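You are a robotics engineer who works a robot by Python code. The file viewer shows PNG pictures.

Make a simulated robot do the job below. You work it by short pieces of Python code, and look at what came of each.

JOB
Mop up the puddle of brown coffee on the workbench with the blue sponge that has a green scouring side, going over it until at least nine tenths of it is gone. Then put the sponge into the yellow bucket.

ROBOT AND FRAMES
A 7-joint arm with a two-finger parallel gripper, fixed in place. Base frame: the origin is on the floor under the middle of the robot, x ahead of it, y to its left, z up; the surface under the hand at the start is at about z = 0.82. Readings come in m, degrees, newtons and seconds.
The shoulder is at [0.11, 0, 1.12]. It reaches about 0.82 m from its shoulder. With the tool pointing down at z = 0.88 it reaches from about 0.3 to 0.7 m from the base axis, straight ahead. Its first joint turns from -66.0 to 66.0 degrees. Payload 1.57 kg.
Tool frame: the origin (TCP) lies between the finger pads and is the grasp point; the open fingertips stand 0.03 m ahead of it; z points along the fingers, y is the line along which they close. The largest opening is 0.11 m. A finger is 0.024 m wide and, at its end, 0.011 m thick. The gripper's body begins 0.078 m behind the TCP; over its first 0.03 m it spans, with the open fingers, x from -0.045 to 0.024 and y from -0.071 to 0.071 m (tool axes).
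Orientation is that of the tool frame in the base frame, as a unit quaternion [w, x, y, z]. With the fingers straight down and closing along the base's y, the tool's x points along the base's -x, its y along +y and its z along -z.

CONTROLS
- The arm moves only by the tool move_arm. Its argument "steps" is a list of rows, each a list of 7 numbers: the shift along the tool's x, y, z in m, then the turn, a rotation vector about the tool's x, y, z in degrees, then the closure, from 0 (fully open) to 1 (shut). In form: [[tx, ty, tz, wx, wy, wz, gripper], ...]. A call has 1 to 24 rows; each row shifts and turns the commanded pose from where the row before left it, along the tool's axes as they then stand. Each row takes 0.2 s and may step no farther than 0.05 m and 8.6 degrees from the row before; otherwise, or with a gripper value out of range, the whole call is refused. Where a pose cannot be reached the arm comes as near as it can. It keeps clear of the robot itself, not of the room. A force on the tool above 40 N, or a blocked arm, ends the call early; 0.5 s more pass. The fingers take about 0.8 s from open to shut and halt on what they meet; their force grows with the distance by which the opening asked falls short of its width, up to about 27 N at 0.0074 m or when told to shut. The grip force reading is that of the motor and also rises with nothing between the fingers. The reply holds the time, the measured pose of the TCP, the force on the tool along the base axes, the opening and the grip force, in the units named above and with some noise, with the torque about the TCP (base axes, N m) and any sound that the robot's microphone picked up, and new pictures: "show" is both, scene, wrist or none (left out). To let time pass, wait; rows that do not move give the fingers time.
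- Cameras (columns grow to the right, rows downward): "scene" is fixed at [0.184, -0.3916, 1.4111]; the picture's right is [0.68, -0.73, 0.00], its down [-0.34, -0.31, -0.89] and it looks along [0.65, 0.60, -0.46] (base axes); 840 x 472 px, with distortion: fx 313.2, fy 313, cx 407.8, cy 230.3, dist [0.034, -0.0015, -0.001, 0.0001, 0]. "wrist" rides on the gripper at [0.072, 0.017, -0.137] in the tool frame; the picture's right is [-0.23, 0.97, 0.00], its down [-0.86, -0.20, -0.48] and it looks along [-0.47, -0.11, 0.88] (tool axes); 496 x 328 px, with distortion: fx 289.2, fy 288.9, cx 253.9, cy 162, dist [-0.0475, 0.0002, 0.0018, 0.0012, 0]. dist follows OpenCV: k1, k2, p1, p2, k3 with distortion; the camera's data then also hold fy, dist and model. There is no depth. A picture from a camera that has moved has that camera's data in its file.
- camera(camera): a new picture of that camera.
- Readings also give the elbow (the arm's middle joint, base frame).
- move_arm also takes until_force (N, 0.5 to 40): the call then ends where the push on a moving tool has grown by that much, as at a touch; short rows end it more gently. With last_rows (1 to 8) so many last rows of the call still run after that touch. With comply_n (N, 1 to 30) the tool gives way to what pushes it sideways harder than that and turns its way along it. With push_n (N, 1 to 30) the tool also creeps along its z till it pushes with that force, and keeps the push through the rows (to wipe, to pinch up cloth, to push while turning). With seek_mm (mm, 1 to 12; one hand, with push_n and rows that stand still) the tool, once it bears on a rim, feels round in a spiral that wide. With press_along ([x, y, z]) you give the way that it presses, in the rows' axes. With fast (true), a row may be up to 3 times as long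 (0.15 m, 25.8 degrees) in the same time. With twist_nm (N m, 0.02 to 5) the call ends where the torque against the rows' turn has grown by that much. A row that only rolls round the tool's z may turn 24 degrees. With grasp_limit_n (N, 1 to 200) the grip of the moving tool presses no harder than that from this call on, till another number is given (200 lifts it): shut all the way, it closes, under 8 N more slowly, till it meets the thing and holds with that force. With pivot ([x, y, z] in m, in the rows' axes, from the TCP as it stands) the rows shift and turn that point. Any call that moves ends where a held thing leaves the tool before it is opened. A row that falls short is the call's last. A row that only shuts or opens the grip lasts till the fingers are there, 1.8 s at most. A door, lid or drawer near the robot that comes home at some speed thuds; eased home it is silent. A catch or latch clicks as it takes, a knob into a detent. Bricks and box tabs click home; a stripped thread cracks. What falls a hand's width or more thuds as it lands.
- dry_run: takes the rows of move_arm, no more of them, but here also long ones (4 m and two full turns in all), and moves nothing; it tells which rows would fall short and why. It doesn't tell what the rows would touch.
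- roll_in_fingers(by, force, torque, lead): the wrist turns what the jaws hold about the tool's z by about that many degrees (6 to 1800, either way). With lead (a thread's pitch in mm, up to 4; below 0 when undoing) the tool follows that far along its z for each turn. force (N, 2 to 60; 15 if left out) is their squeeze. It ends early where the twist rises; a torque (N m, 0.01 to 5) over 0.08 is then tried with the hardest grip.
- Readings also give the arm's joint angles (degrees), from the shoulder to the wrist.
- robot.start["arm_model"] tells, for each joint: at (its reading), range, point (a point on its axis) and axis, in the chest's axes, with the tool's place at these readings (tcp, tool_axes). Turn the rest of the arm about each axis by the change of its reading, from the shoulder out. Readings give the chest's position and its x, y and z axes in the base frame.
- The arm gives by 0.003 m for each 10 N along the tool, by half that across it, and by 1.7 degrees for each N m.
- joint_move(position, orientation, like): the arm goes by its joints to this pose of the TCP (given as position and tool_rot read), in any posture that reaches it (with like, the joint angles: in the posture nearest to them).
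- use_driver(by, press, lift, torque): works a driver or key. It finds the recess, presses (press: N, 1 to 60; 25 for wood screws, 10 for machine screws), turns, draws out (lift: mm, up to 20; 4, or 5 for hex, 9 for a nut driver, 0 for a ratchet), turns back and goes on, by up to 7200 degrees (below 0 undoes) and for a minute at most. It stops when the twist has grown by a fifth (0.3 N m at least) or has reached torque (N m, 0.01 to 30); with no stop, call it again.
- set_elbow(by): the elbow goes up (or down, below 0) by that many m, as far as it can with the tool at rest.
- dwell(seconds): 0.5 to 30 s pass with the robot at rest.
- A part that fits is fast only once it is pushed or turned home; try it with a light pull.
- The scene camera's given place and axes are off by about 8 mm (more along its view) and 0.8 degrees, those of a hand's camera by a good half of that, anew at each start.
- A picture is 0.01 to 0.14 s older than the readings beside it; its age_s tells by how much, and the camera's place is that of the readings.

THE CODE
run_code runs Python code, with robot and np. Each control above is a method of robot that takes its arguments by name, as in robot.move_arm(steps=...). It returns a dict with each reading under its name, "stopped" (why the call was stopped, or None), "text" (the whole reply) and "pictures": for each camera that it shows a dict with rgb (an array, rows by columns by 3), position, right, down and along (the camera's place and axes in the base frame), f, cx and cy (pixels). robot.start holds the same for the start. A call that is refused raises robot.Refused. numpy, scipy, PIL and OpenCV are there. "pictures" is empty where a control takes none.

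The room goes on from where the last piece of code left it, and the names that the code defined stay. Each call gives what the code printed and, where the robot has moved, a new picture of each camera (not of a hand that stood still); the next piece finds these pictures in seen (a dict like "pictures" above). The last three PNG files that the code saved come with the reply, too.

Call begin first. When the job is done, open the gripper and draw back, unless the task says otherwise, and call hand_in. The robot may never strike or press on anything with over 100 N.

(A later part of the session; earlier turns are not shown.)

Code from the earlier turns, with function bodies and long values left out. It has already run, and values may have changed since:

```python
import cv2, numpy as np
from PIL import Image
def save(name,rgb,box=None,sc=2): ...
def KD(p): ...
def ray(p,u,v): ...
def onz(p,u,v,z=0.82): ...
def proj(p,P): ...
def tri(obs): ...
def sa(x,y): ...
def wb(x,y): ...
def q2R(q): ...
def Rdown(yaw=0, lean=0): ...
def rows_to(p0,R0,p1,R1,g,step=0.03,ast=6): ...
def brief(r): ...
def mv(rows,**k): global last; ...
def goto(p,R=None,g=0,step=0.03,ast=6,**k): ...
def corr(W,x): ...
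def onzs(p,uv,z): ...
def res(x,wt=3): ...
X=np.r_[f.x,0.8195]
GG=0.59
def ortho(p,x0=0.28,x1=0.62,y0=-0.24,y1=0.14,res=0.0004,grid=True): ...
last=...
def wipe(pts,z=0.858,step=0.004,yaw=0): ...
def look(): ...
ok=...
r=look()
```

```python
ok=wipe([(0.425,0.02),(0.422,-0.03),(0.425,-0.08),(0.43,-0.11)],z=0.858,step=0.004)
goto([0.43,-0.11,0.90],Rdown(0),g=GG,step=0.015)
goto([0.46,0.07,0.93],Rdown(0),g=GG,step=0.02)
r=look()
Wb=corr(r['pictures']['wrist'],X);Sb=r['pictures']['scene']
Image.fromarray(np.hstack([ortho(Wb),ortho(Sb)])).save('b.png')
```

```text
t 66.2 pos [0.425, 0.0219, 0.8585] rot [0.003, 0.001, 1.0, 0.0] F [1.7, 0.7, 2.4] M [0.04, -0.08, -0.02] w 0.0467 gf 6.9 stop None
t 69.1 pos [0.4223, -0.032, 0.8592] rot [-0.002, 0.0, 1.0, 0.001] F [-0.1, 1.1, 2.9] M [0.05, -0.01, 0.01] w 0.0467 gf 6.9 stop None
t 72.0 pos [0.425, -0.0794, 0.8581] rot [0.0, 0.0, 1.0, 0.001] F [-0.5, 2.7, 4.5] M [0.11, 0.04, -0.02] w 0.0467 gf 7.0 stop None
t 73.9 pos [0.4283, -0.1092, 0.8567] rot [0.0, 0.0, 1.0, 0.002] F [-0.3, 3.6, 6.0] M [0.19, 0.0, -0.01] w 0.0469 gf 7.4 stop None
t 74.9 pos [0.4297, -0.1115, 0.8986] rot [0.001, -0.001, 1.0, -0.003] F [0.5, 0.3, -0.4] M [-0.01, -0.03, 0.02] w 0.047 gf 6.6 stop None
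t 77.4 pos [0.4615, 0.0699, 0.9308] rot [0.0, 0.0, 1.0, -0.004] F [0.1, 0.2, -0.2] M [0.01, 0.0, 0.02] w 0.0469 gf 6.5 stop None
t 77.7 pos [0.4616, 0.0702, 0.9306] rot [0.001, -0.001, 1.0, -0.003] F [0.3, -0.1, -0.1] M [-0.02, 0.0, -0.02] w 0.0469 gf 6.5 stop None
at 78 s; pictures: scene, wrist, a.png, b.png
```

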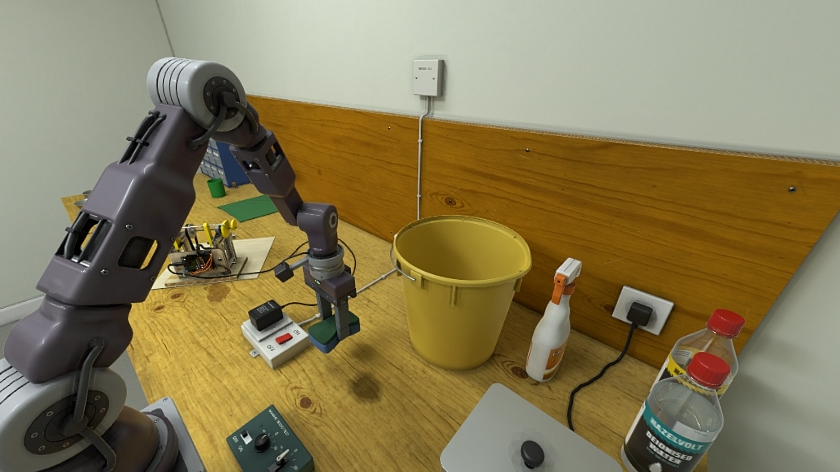

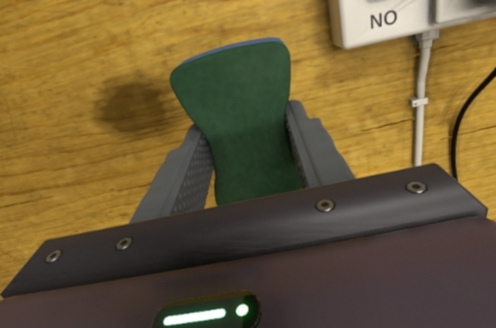

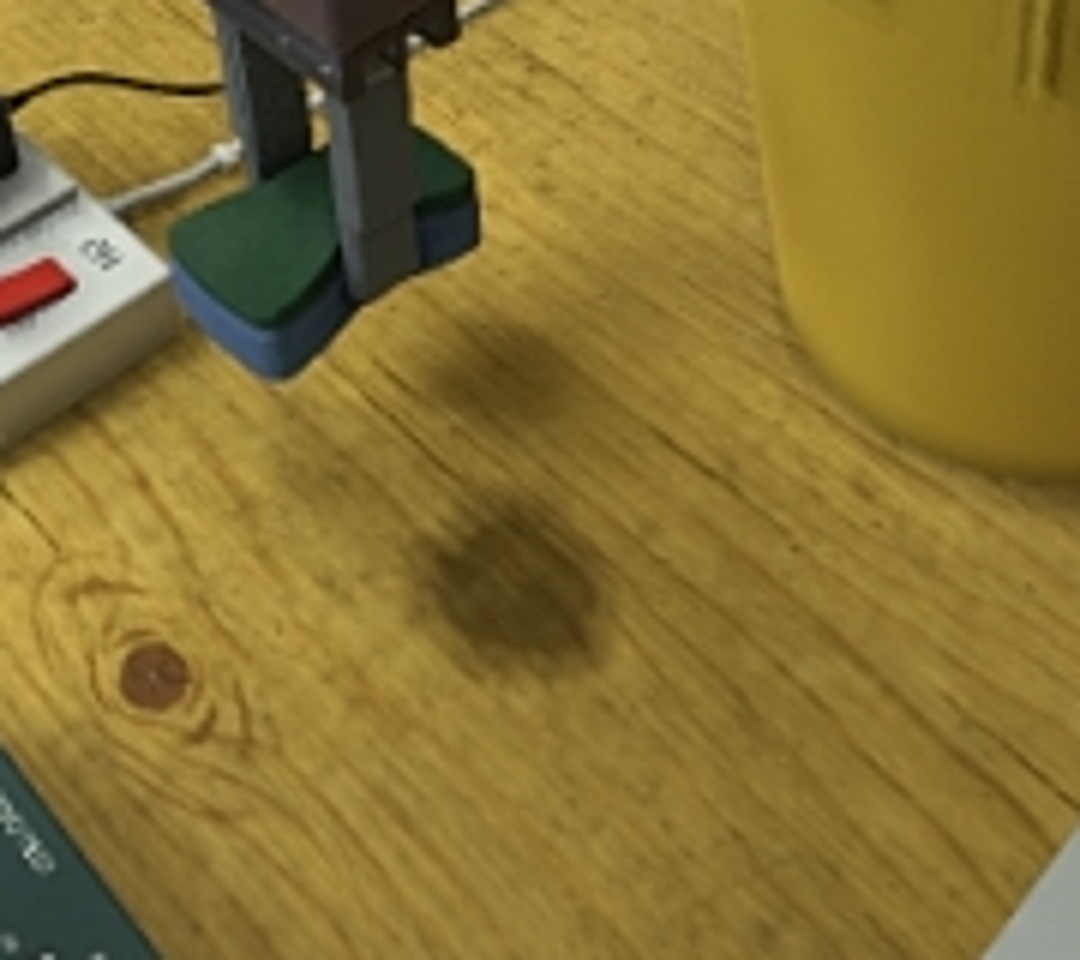

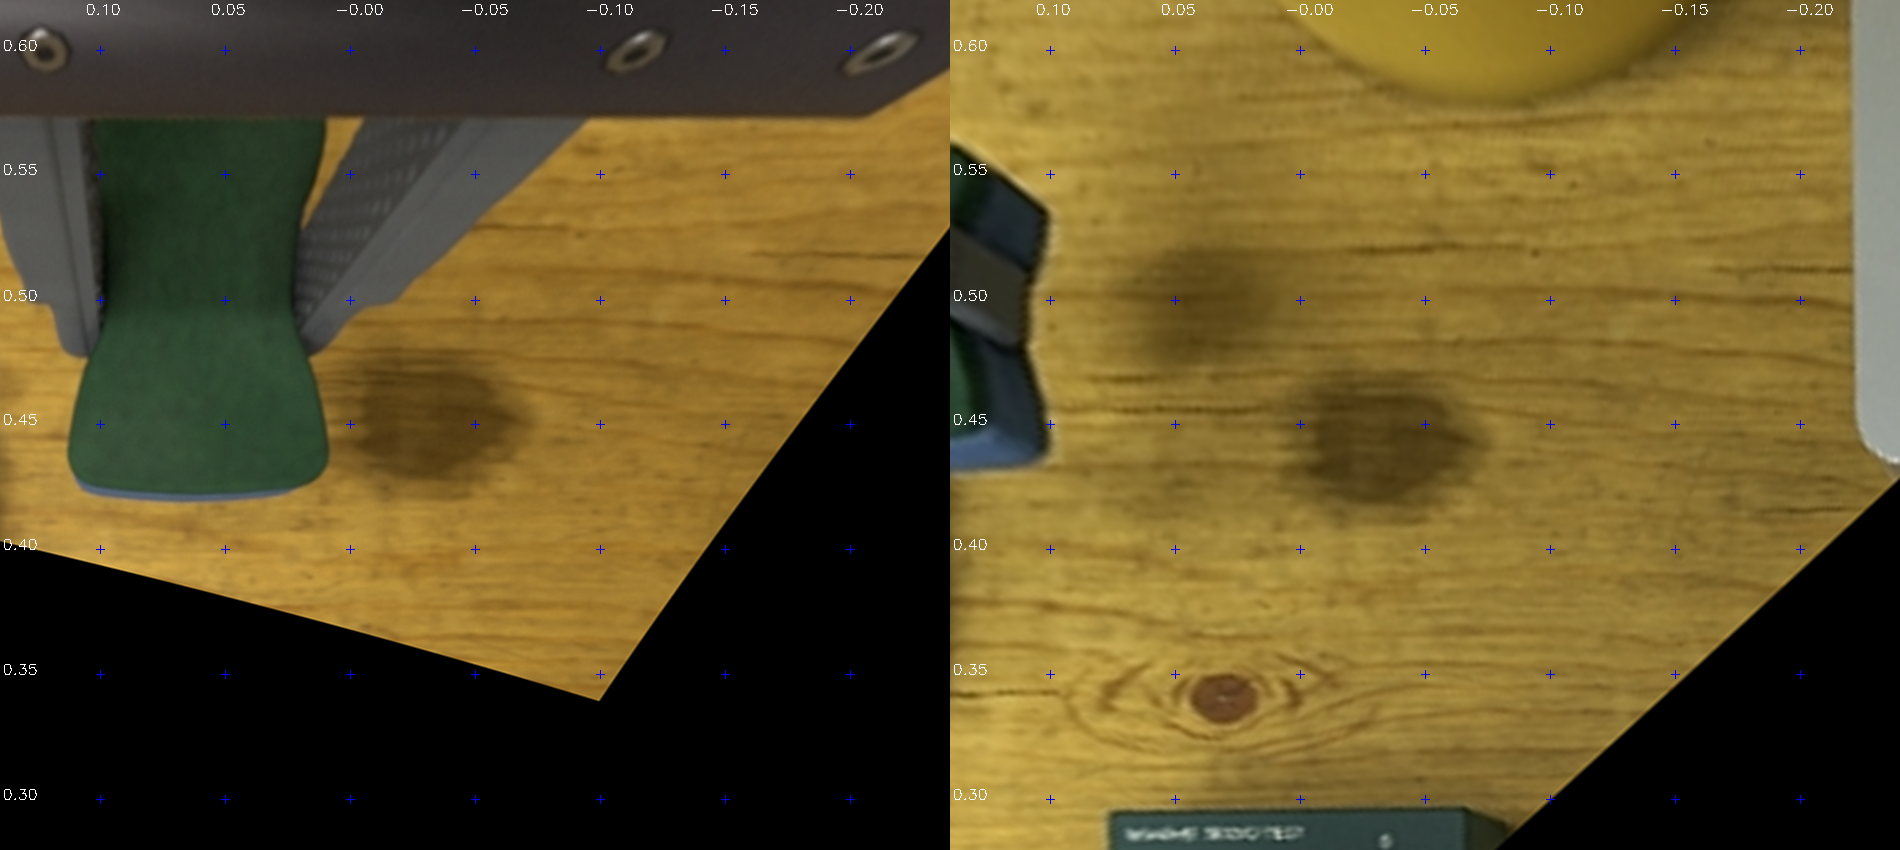

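```python
goto([0.452,0.03,0.875],Rdown(0),g=GG,step=0.015)
goto([0.452,0.03,0.858],Rdown(0),g=GG,step=0.004)
ok=wipe([(0.452,-0.085),(0.452,0.02)]*3,z=0.8572,step=0.008)
goto([0.452,0.02,0.90],Rdown(0),g=GG,step=0.015)
goto([0.4616,0.0702,0.9306],Rdown(0),g=GG,step=0.02)
r=look()
Wc=corr(r['pictures']['wrist'],X);Sc=r['pictures']['scene']
Image.fromarray(np.hstack([ortho(Sb),ortho(Sc)])).save('b.png')
def ratio(p,dx=0):
    a=ortho(p,0.44+dx,0.465+dx,-0.05,-0.015,grid=False).reshape(-1,3).mean(0);b=ortho(p,0.44+dx,0.465+dx,-0.16,-0.125,grid=False).reshape(-1,3).mean(0);return a/b
print(ratio(Sb,-.01),ratio(Sc,-.01),ratio(Wb),ratio(Wc))
```

```text
t 79.2 pos [0.4525, 0.0304, 0.874] rot [-0.003, -0.001, 1.0, 0.002] F [0.6, -0.4, 0.6] M [0.01, -0.01, 0.01] w 0.0469 gf 6.5 stop None
t 80.4 pos [0.4511, 0.0302, 0.8596] rot [0.0, -0.002, 1.0, -0.002] F [-0.2, 0.0, 4.5] M [0.04, -0.01, -0.02] w 0.047 gf 7.5 stop None
t 83.9 pos [0.4525, -0.0833, 0.858] rot [0.0, 0.003, 1.0, 0.002] F [0.2, 2.5, 3.1] M [0.09, 0.0, 0.01] w 0.0469 gf 6.6 stop None
t 86.9 pos [0.4508, 0.0165, 0.8557] rot [0.003, 0.001, 1.0, -0.004] F [0.6, -3.1, 6.5] M [-0.18, -0.03, -0.06] w 0.047 gf 6.9 stop None
t 89.9 pos [0.4531, -0.0829, 0.8561] rot [0.0, -0.001, 1.0, 0.004] F [-1.0, 3.7, 4.1] M [0.08, -0.01, -0.02] w 0.0469 gf 7.5 stop None
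t 92.9 pos [0.4498, 0.019, 0.8578] rot [-0.001, 0.002, 1.0, -0.004] F [-0.3, -2.9, 3.3] M [-0.09, -0.03, -0.02] w 0.0469 gf 7.0 stop None
t 96.1 pos [0.4541, -0.0825, 0.8568] rot [-0.001, -0.001, 1.0, 0.005] F [-0.3, 4.0, 5.6] M [0.14, -0.01, 0.02] w 0.047 gf 6.6 stop None
t 99.1 pos [0.451, 0.0171, 0.8557] rot [0.0, 0.001, 1.0, -0.004] F [0.5, -3.4, 5.6] M [-0.15, -0.04, 0.0] w 0.047 gf 7.3 stop None
t 100.2 pos [0.4505, 0.0213, 0.9012] rot [0.004, 0.0, 1.0, 0.001] F [-0.4, 0.4, 0.6] M [0.01, -0.05, 0.03] w 0.0466 gf 6.4 stop None
t 101.2 pos [0.4603, 0.0706, 0.9296] rot [-0.004, -0.003, 1.0, 0.0] F [0.0, -0.5, -0.3] M [0.04, 0.01, 0.01] w 0.0465 gf 6.6 stop None
t 101.5 pos [0.4601, 0.0708, 0.9295] rot [-0.004, -0.003, 1.0, 0.001] F [-0.1, 0.8, -0.4] M [-0.01, -0.02, 0.0] w 0.0465 gf 6.0 stop None
[0.5996 0.5775 0.5057] [0.6462 0.6475 0.7827] [0.6056 0.5828 0.5276] [0.6156 0.5954 0.5739]
at 102 s; pictures: scene, wrist, a.png, b.png
```

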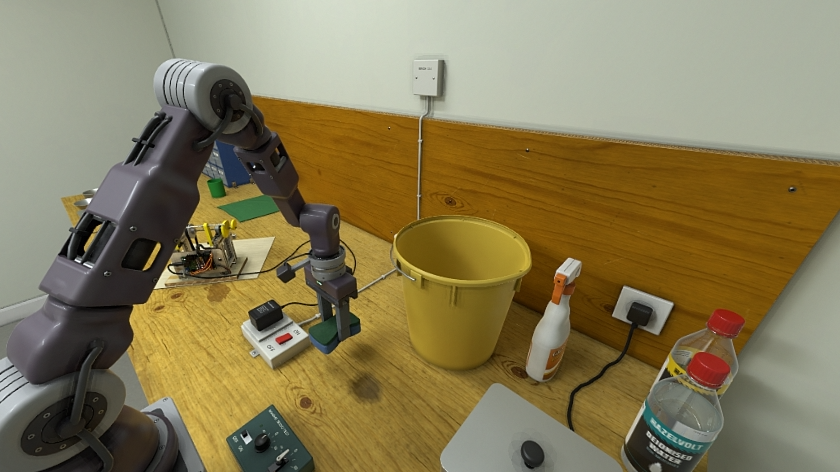

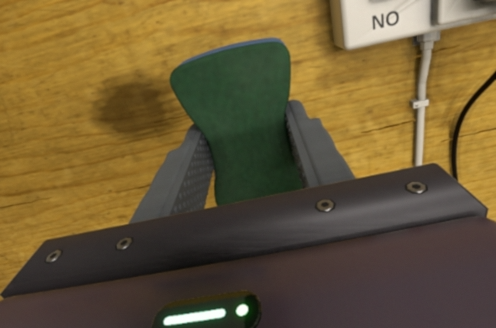

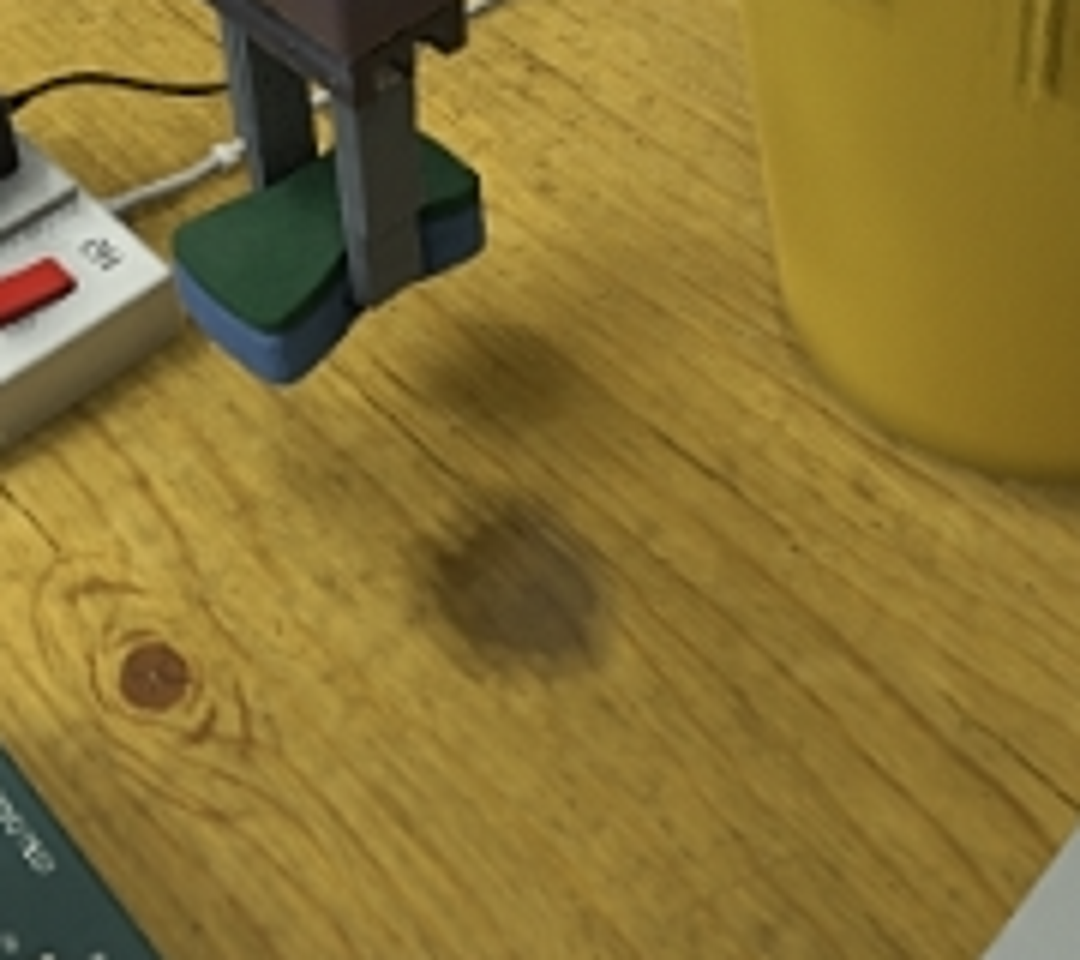

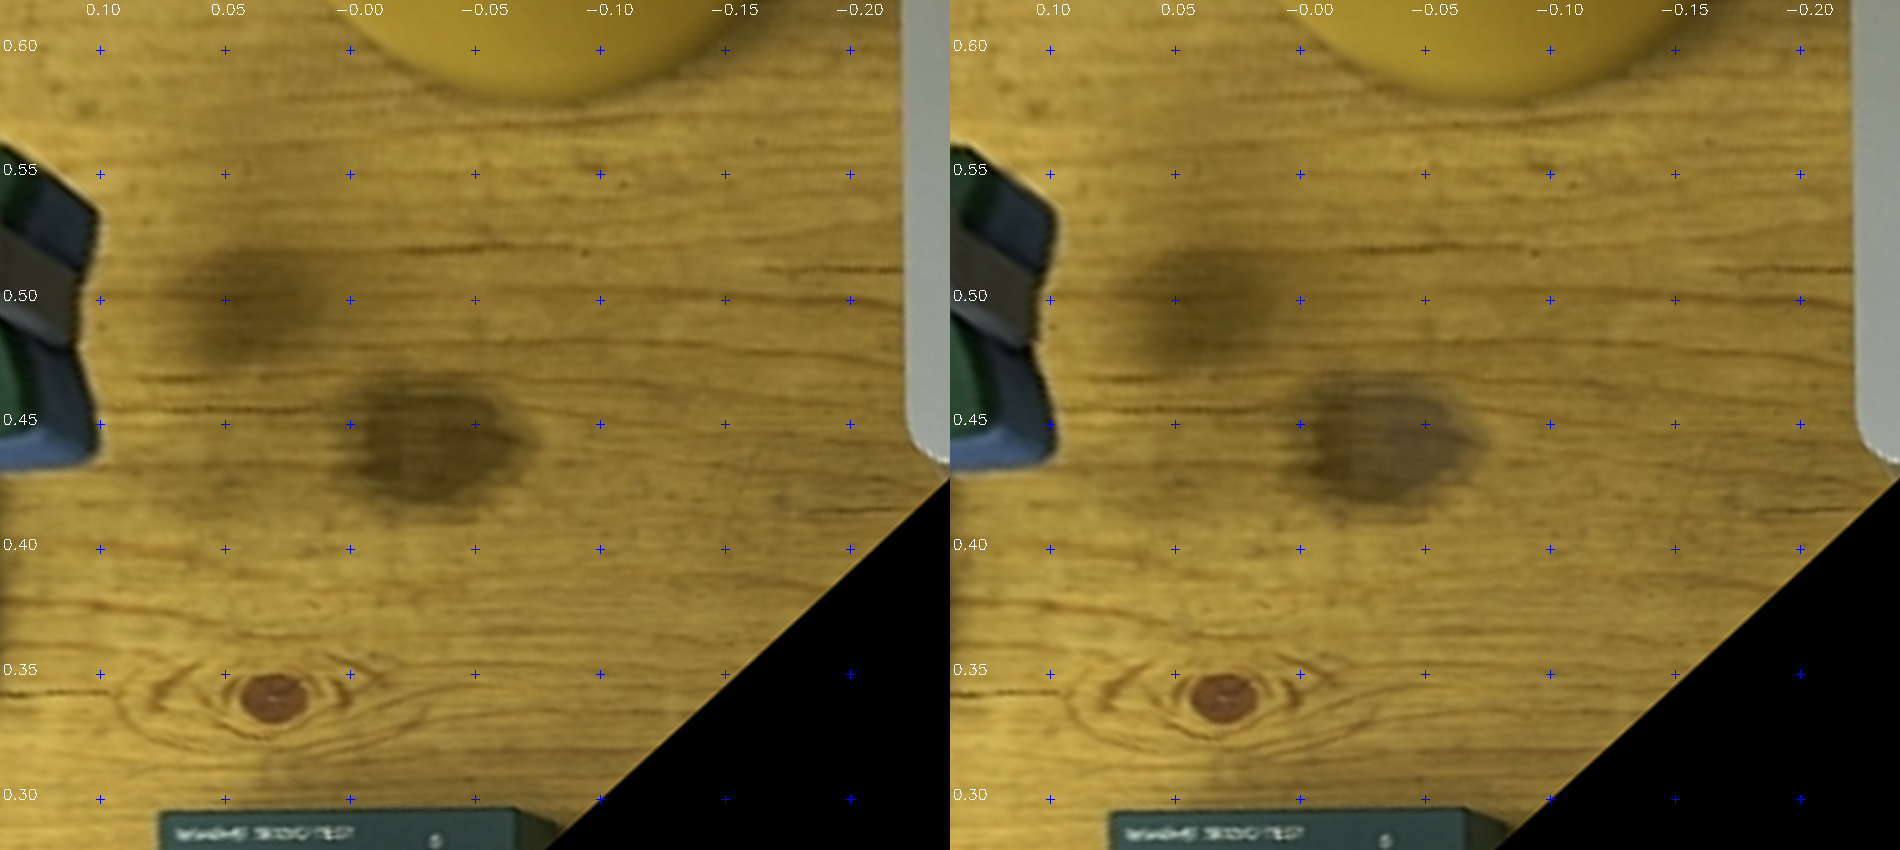

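```python
def dif(a,b):
    A=cv2.GaussianBlur(ortho(a,grid=False).astype(float),(0,0),4);B=cv2.GaussianBlur(ortho(b,grid=False).astype(float),(0,0),4)
    return np.clip(128+5*(B-A),0,255).astype(np.uint8)
last=robot.dwell(seconds=10)
r=look();Sd=r['pictures']['scene'];Wd=corr(r['pictures']['wrist'],X)
print(ratio(Sd,-.01),ratio(Wd))
Image.fromarray(np.hstack([dif(Sb,Sc),dif(Sb,Sd)])).save('b.png')
```

```text
t 111.8 pos [0.4602, 0.0707, 0.9295] rot [-0.004, -0.003, 1.0, 0.001] F [-0.1, 0.3, -1.2] M [0.03, 0.0, -0.01] w 0.0465 gf 6.3 stop None
[0.6463 0.6482 0.789 ] [0.6193 0.6005 0.5884]
at 112 s; pictures: scene, wrist, a.png, b.png
```

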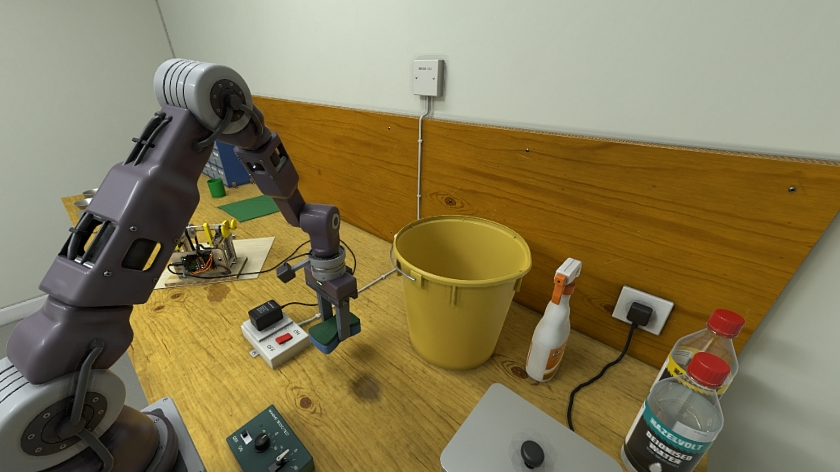

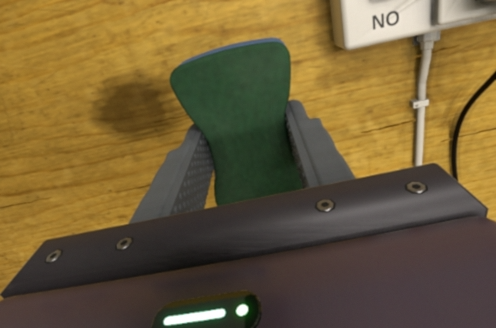

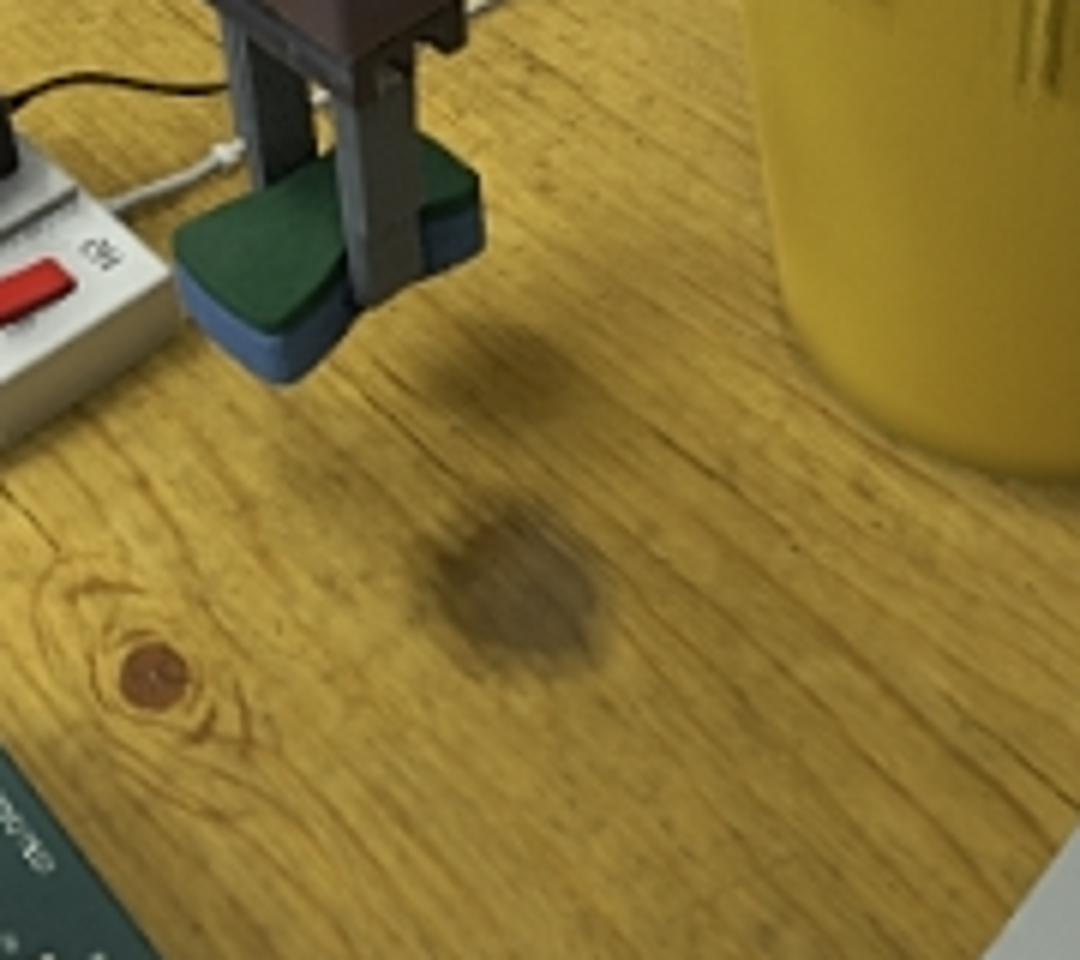

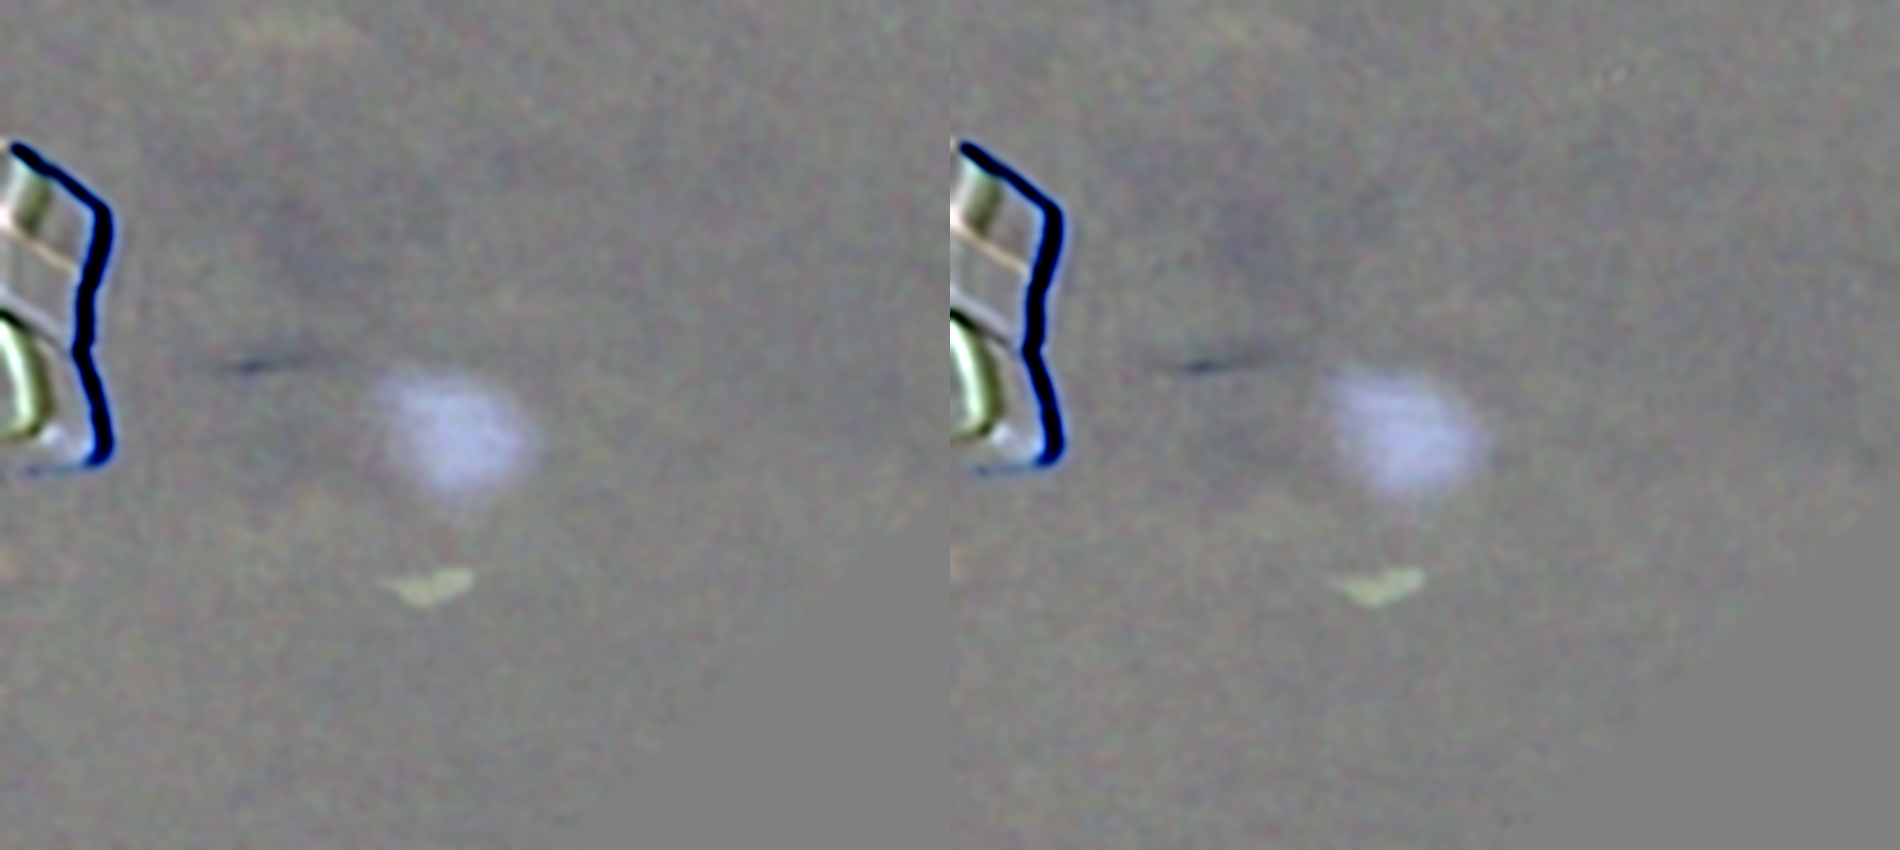

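```python
goto([0.47,0.055,0.875],Rdown(0),g=GG,step=0.015)
goto([0.47,0.055,0.8585],Rdown(0),g=GG,step=0.004)
ok=wipe([(0.47,0.0),(0.472,-0.06),(0.472,-0.12),(0.43,-0.12),(0.428,-0.06),(0.43,0.0),(0.44,0.04)],z=0.8585,step=0.005)
goto([0.44,0.04,0.90],Rdown(0),g=GG,step=0.015)
goto([0.4616,0.0702,0.9306],Rdown(0),g=GG,step=0.02)
r=look();Se=r['pictures']['scene'];We=corr(r['pictures']['wrist'],X)
print(ratio(Se,-.01),ratio(We))
Image.fromarray(np.hstack([dif(Sb,Se),dif(Sd,Se)])).save('b.png')
goto([0.46,0.10,1.03],Rdown(0),g=GG,step=0.02)
r=look();Sf=r['pictures']['scene'];Wf=corr(r['pictures']['wrist'],X)
print(ratio(Sf,-.01),ratio(Wf))
save('c.png',Wf['rgb'],None,3)
```

```text
t 113.1 pos [0.4715, 0.0549, 0.874] rot [0.0, 0.0, 1.0, 0.002] F [-0.7, -0.5, -0.1] M [0.05, -0.02, 0.03] w 0.0465 gf 6.4 stop None
t 114.3 pos [0.4718, 0.0529, 0.8598] rot [-0.001, -0.001, 1.0, 0.0] F [1.0, 0.6, 2.5] M [0.01, -0.04, -0.06] w 0.0469 gf 7.4 stop None
t 116.8 pos [0.4694, 0.0017, 0.8577] rot [0.001, -0.001, 1.0, -0.002] F [-0.4, 1.4, 2.8] M [0.05, 0.01, -0.02] w 0.0469 gf 6.8 stop None
t 119.7 pos [0.4709, -0.0593, 0.8597] rot [0.002, 0.002, 1.0, 0.001] F [0.6, 2.1, 2.0] M [0.04, -0.03, 0.02] w 0.0467 gf 7.0 stop None
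t 122.7 pos [0.4709, -0.12, 0.8572] rot [-0.001, 0.002, 1.0, 0.001] F [-1.2, 2.0, 2.8] M [0.07, -0.03, -0.04] w 0.047 gf 6.6 stop None
t 124.9 pos [0.432, -0.1215, 0.8595] rot [0.001, -0.002, 1.0, 0.001] F [1.1, 0.0, 1.8] M [0.02, -0.07, -0.03] w 0.047 gf 6.7 stop None
t 127.8 pos [0.428, -0.0599, 0.8584] rot [0.001, 0.002, 1.0, -0.003] F [-0.1, -2.4, 3.2] M [-0.09, 0.02, 0.01] w 0.047 gf 6.0 stop None
t 130.5 pos [0.4308, 0.0005, 0.8568] rot [-0.002, 0.002, 1.0, -0.003] F [-1.4, -2.6, 4.0] M [-0.08, -0.01, -0.01] w 0.047 gf 6.6 stop None
t 132.7 pos [0.4399, 0.0399, 0.86] rot [0.0, -0.003, 1.0, 0.005] F [-0.4, -1.2, 0.7] M [-0.06, 0.0, -0.01] w 0.047 gf 6.2 stop None
t 133.8 pos [0.4398, 0.0393, 0.8984] rot [-0.001, -0.003, 1.0, -0.003] F [-0.6, -0.3, -0.3] M [0.05, -0.05, -0.03] w 0.0467 gf 6.9 stop None
t 134.8 pos [0.4603, 0.0713, 0.9324] rot [-0.001, 0.002, 1.0, 0.002] F [-0.8, 0.2, -0.6] M [0.01, -0.02, 0.0] w 0.0466 gf 6.5 stop None
t 135.1 pos [0.4603, 0.0712, 0.9322] rot [0.0, 0.002, 1.0, 0.003] F [0.0, 0.5, 0.6] M [0.01, -0.03, 0.04] w 0.0466 gf 6.7 stop None
[0.6433 0.6459 0.7824] [0.6167 0.5959 0.5799]
t 136.8 pos [0.4607, 0.0985, 1.0293] rot [0.0, 0.003, 1.0, -0.004] F [-0.9, 0.8, -0.5] M [0.01, -0.01, 0.05] w 0.0466 gf 6.3 stop None
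t 137.1 pos [0.4618, 0.0998, 1.0299] rot [0.0, 0.003, 1.0, -0.004] F [-0.1, -0.3, -0.3] M [0.0, -0.01, 0.01] w 0.0466 gf 6.3 stop None
[0.6375 0.6424 0.811 ] [0.5986 0.5763 0.5519]
at 137 s; pictures: scene, wrist, b.png, a.png, c.png
```

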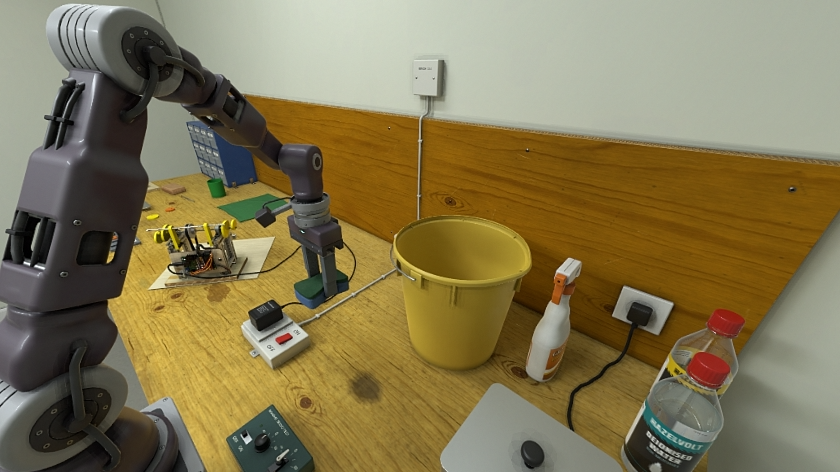

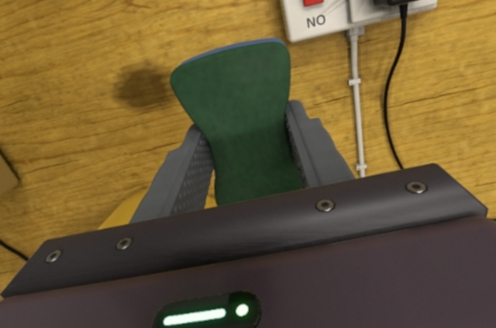

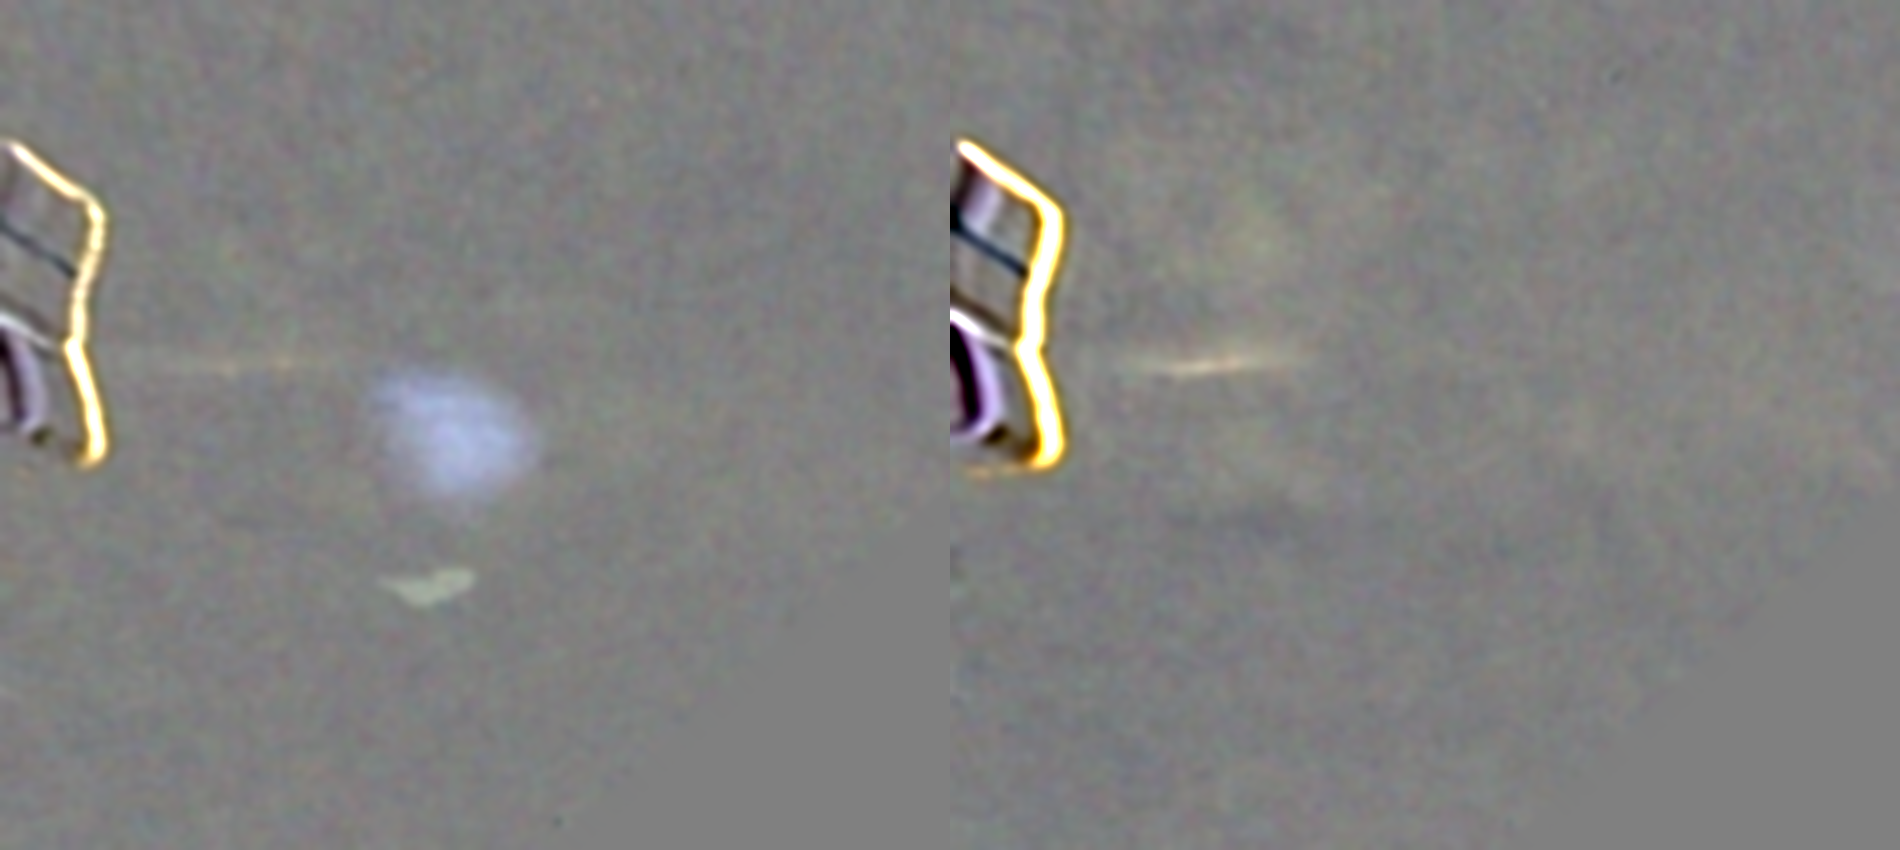

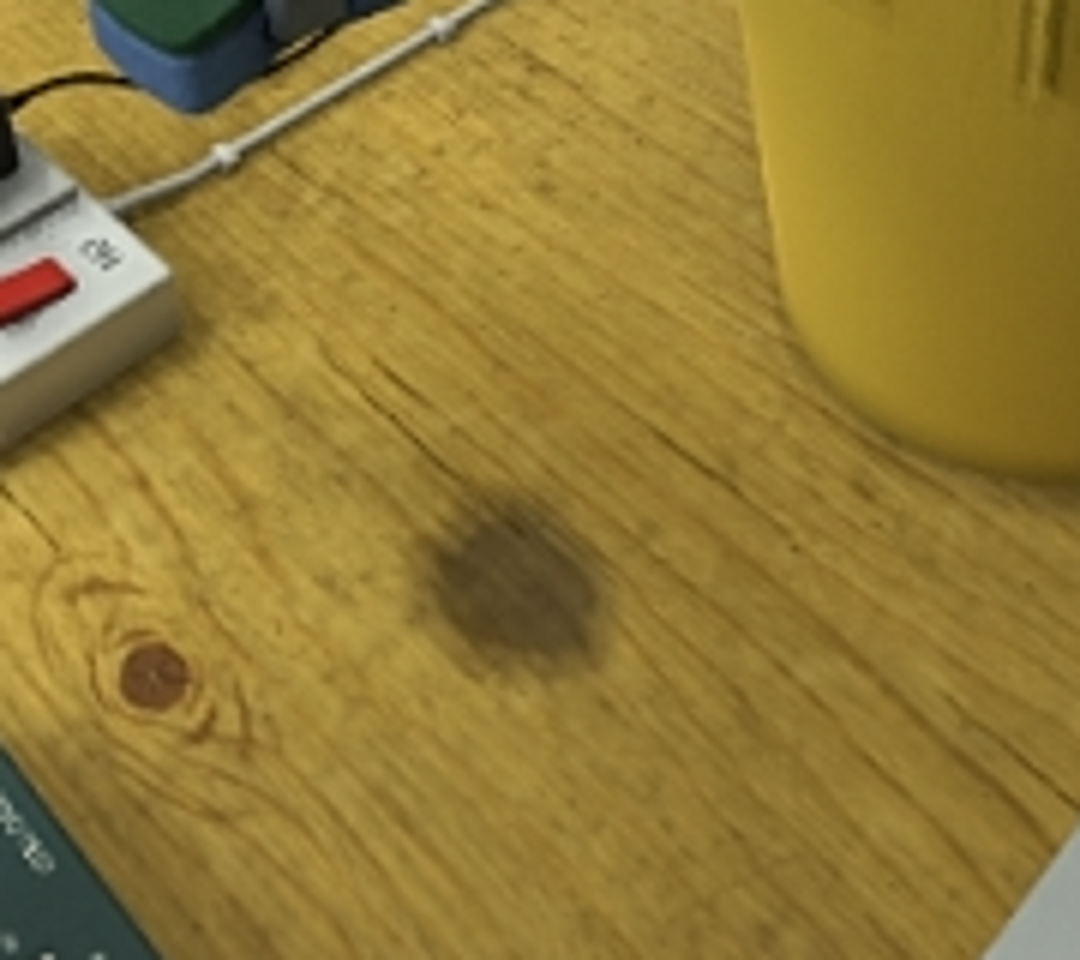

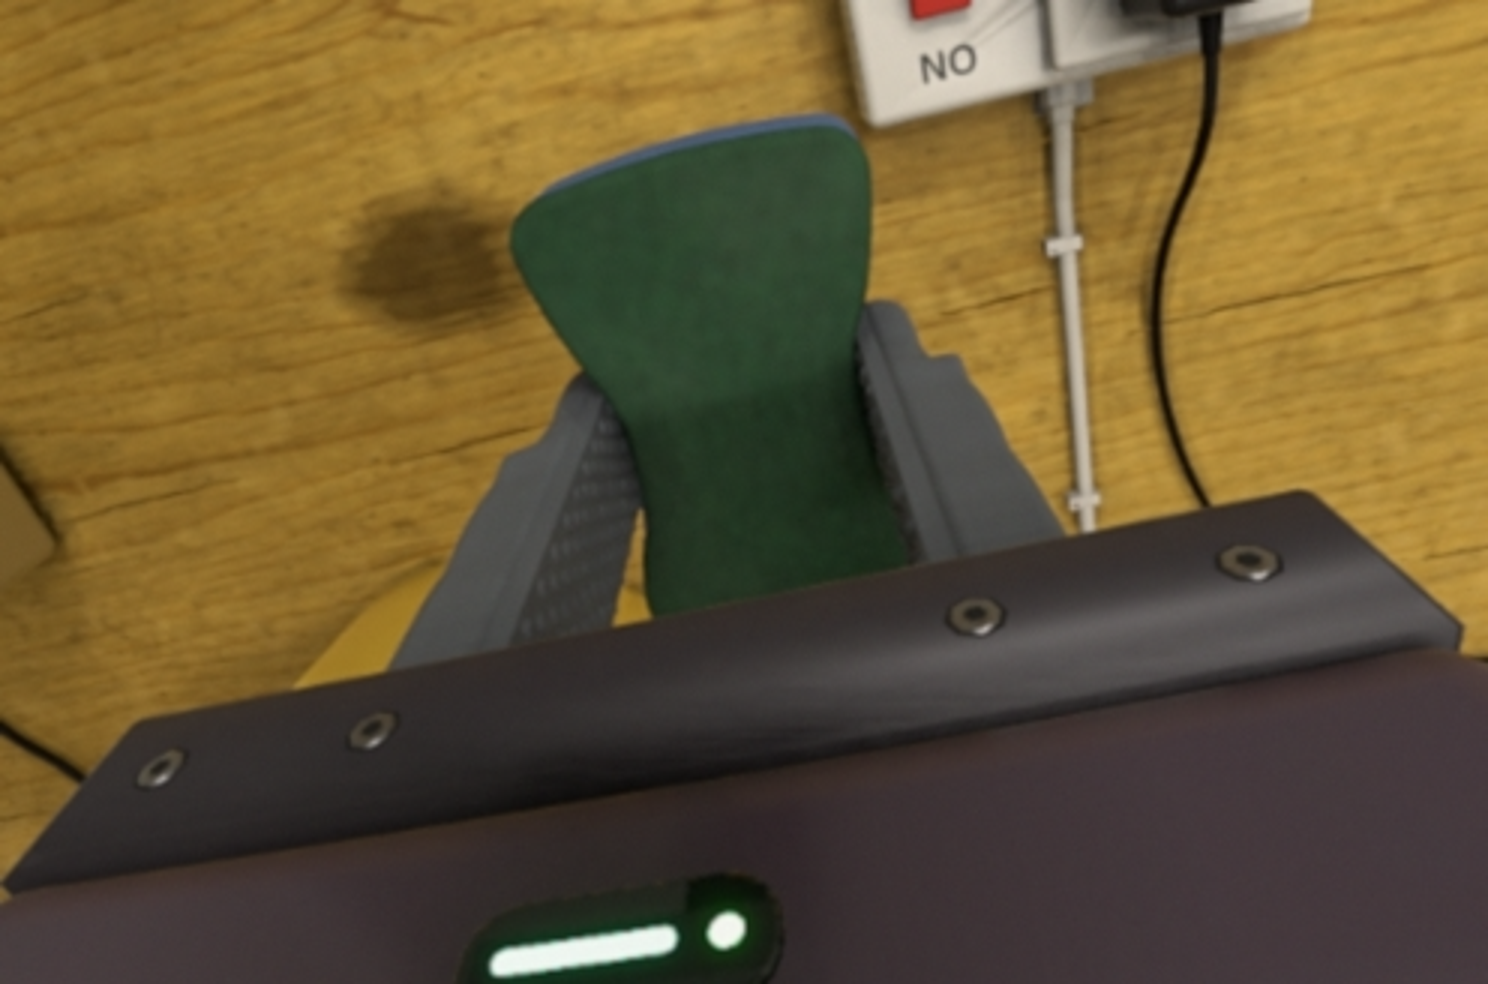

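```python
goto([0.45,0.05,1.2],Rdown(0),g=GG,step=0.025)
goto([0.52,-0.02,1.22],Rdown(-8,20),g=GG,step=0.02,ast=4)
r=look();Wg=corr(r['pictures']['wrist'],X);rg=r
goto([0.62,-0.075,1.2],Rdown(-8,20),g=GG,step=0.02,ast=4)
r=look();Wh=corr(r['pictures']['wrist'],X);Sh=r['pictures']['scene'];rh=r
print(r['text'])
save('b.png',Wg['rgb'],None,3);save('c.png',Wh['rgb'],None,3);save('a.png',Sh['rgb'],(340,130,560,380),4)
```

```text
t 139.3 pos [0.4452, 0.0467, 1.2003] rot [0.001, 0.0, 1.0, 0.0] F [-0.2, -0.6, -1.3] M [-0.05, 0.0, 0.0] w 0.0466 gf 6.3 stop None
t 140.9 pos [0.5236, -0.0188, 1.2191] rot [0.171, 0.067, 0.983, -0.01] F [0.1, 0.4, -0.3] M [0.0, -0.02, -0.02] w 0.0466 gf 6.5 stop None
t 141.2 pos [0.5235, -0.0189, 1.2192] rot [0.171, 0.067, 0.983, -0.01] F [0.2, -0.8, -0.5] M [-0.01, -0.01, -0.01] w 0.0466 gf 5.8 stop None
t 142.8 pos [0.6199, -0.0743, 1.1973] rot [0.174, 0.069, 0.982, -0.01] F [-0.1, 0.0, -0.3] M [0.0, 0.0, 0.01] w 0.0466 gf 6.2 stop None
t 143.1 pos [0.6196, -0.074, 1.1973] rot [0.174, 0.07, 0.982, -0.009] F [0.1, 0.3, -0.5] M [-0.02, 0.02, 0.01] w 0.0466 gf 6.1 stop None
time_s: 143.1
position: [0.6196, -0.074, 1.1973]
tool_rot: [0.174, 0.07, 0.982, -0.009]
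wrist_force: [0.1, 0.3, -0.5]
mean force: [-0.03, 0.36, -0.5]
moment: [-0.02, 0.02, 0.01]
grip_width: 0.0466
grip_force: 6.1
joint angles: [3.6, 28.9, 2.4, 63.7, -3.3, 67.5, 7.2]
elbow: [0.2966, -0.011, 1.4034]
joints allow a turn about the tool's z of: [180.0, -210.0]
chest position: [0.1098, 0.001, 1.1196]
chest axes: [[1.0, 0.0, 0.0], [0.0, 1.0, 0.0], [0.0, 0.0, 1.0]]
at 143 s; pictures: scene, wrist, b.png, c.png, a.png
```

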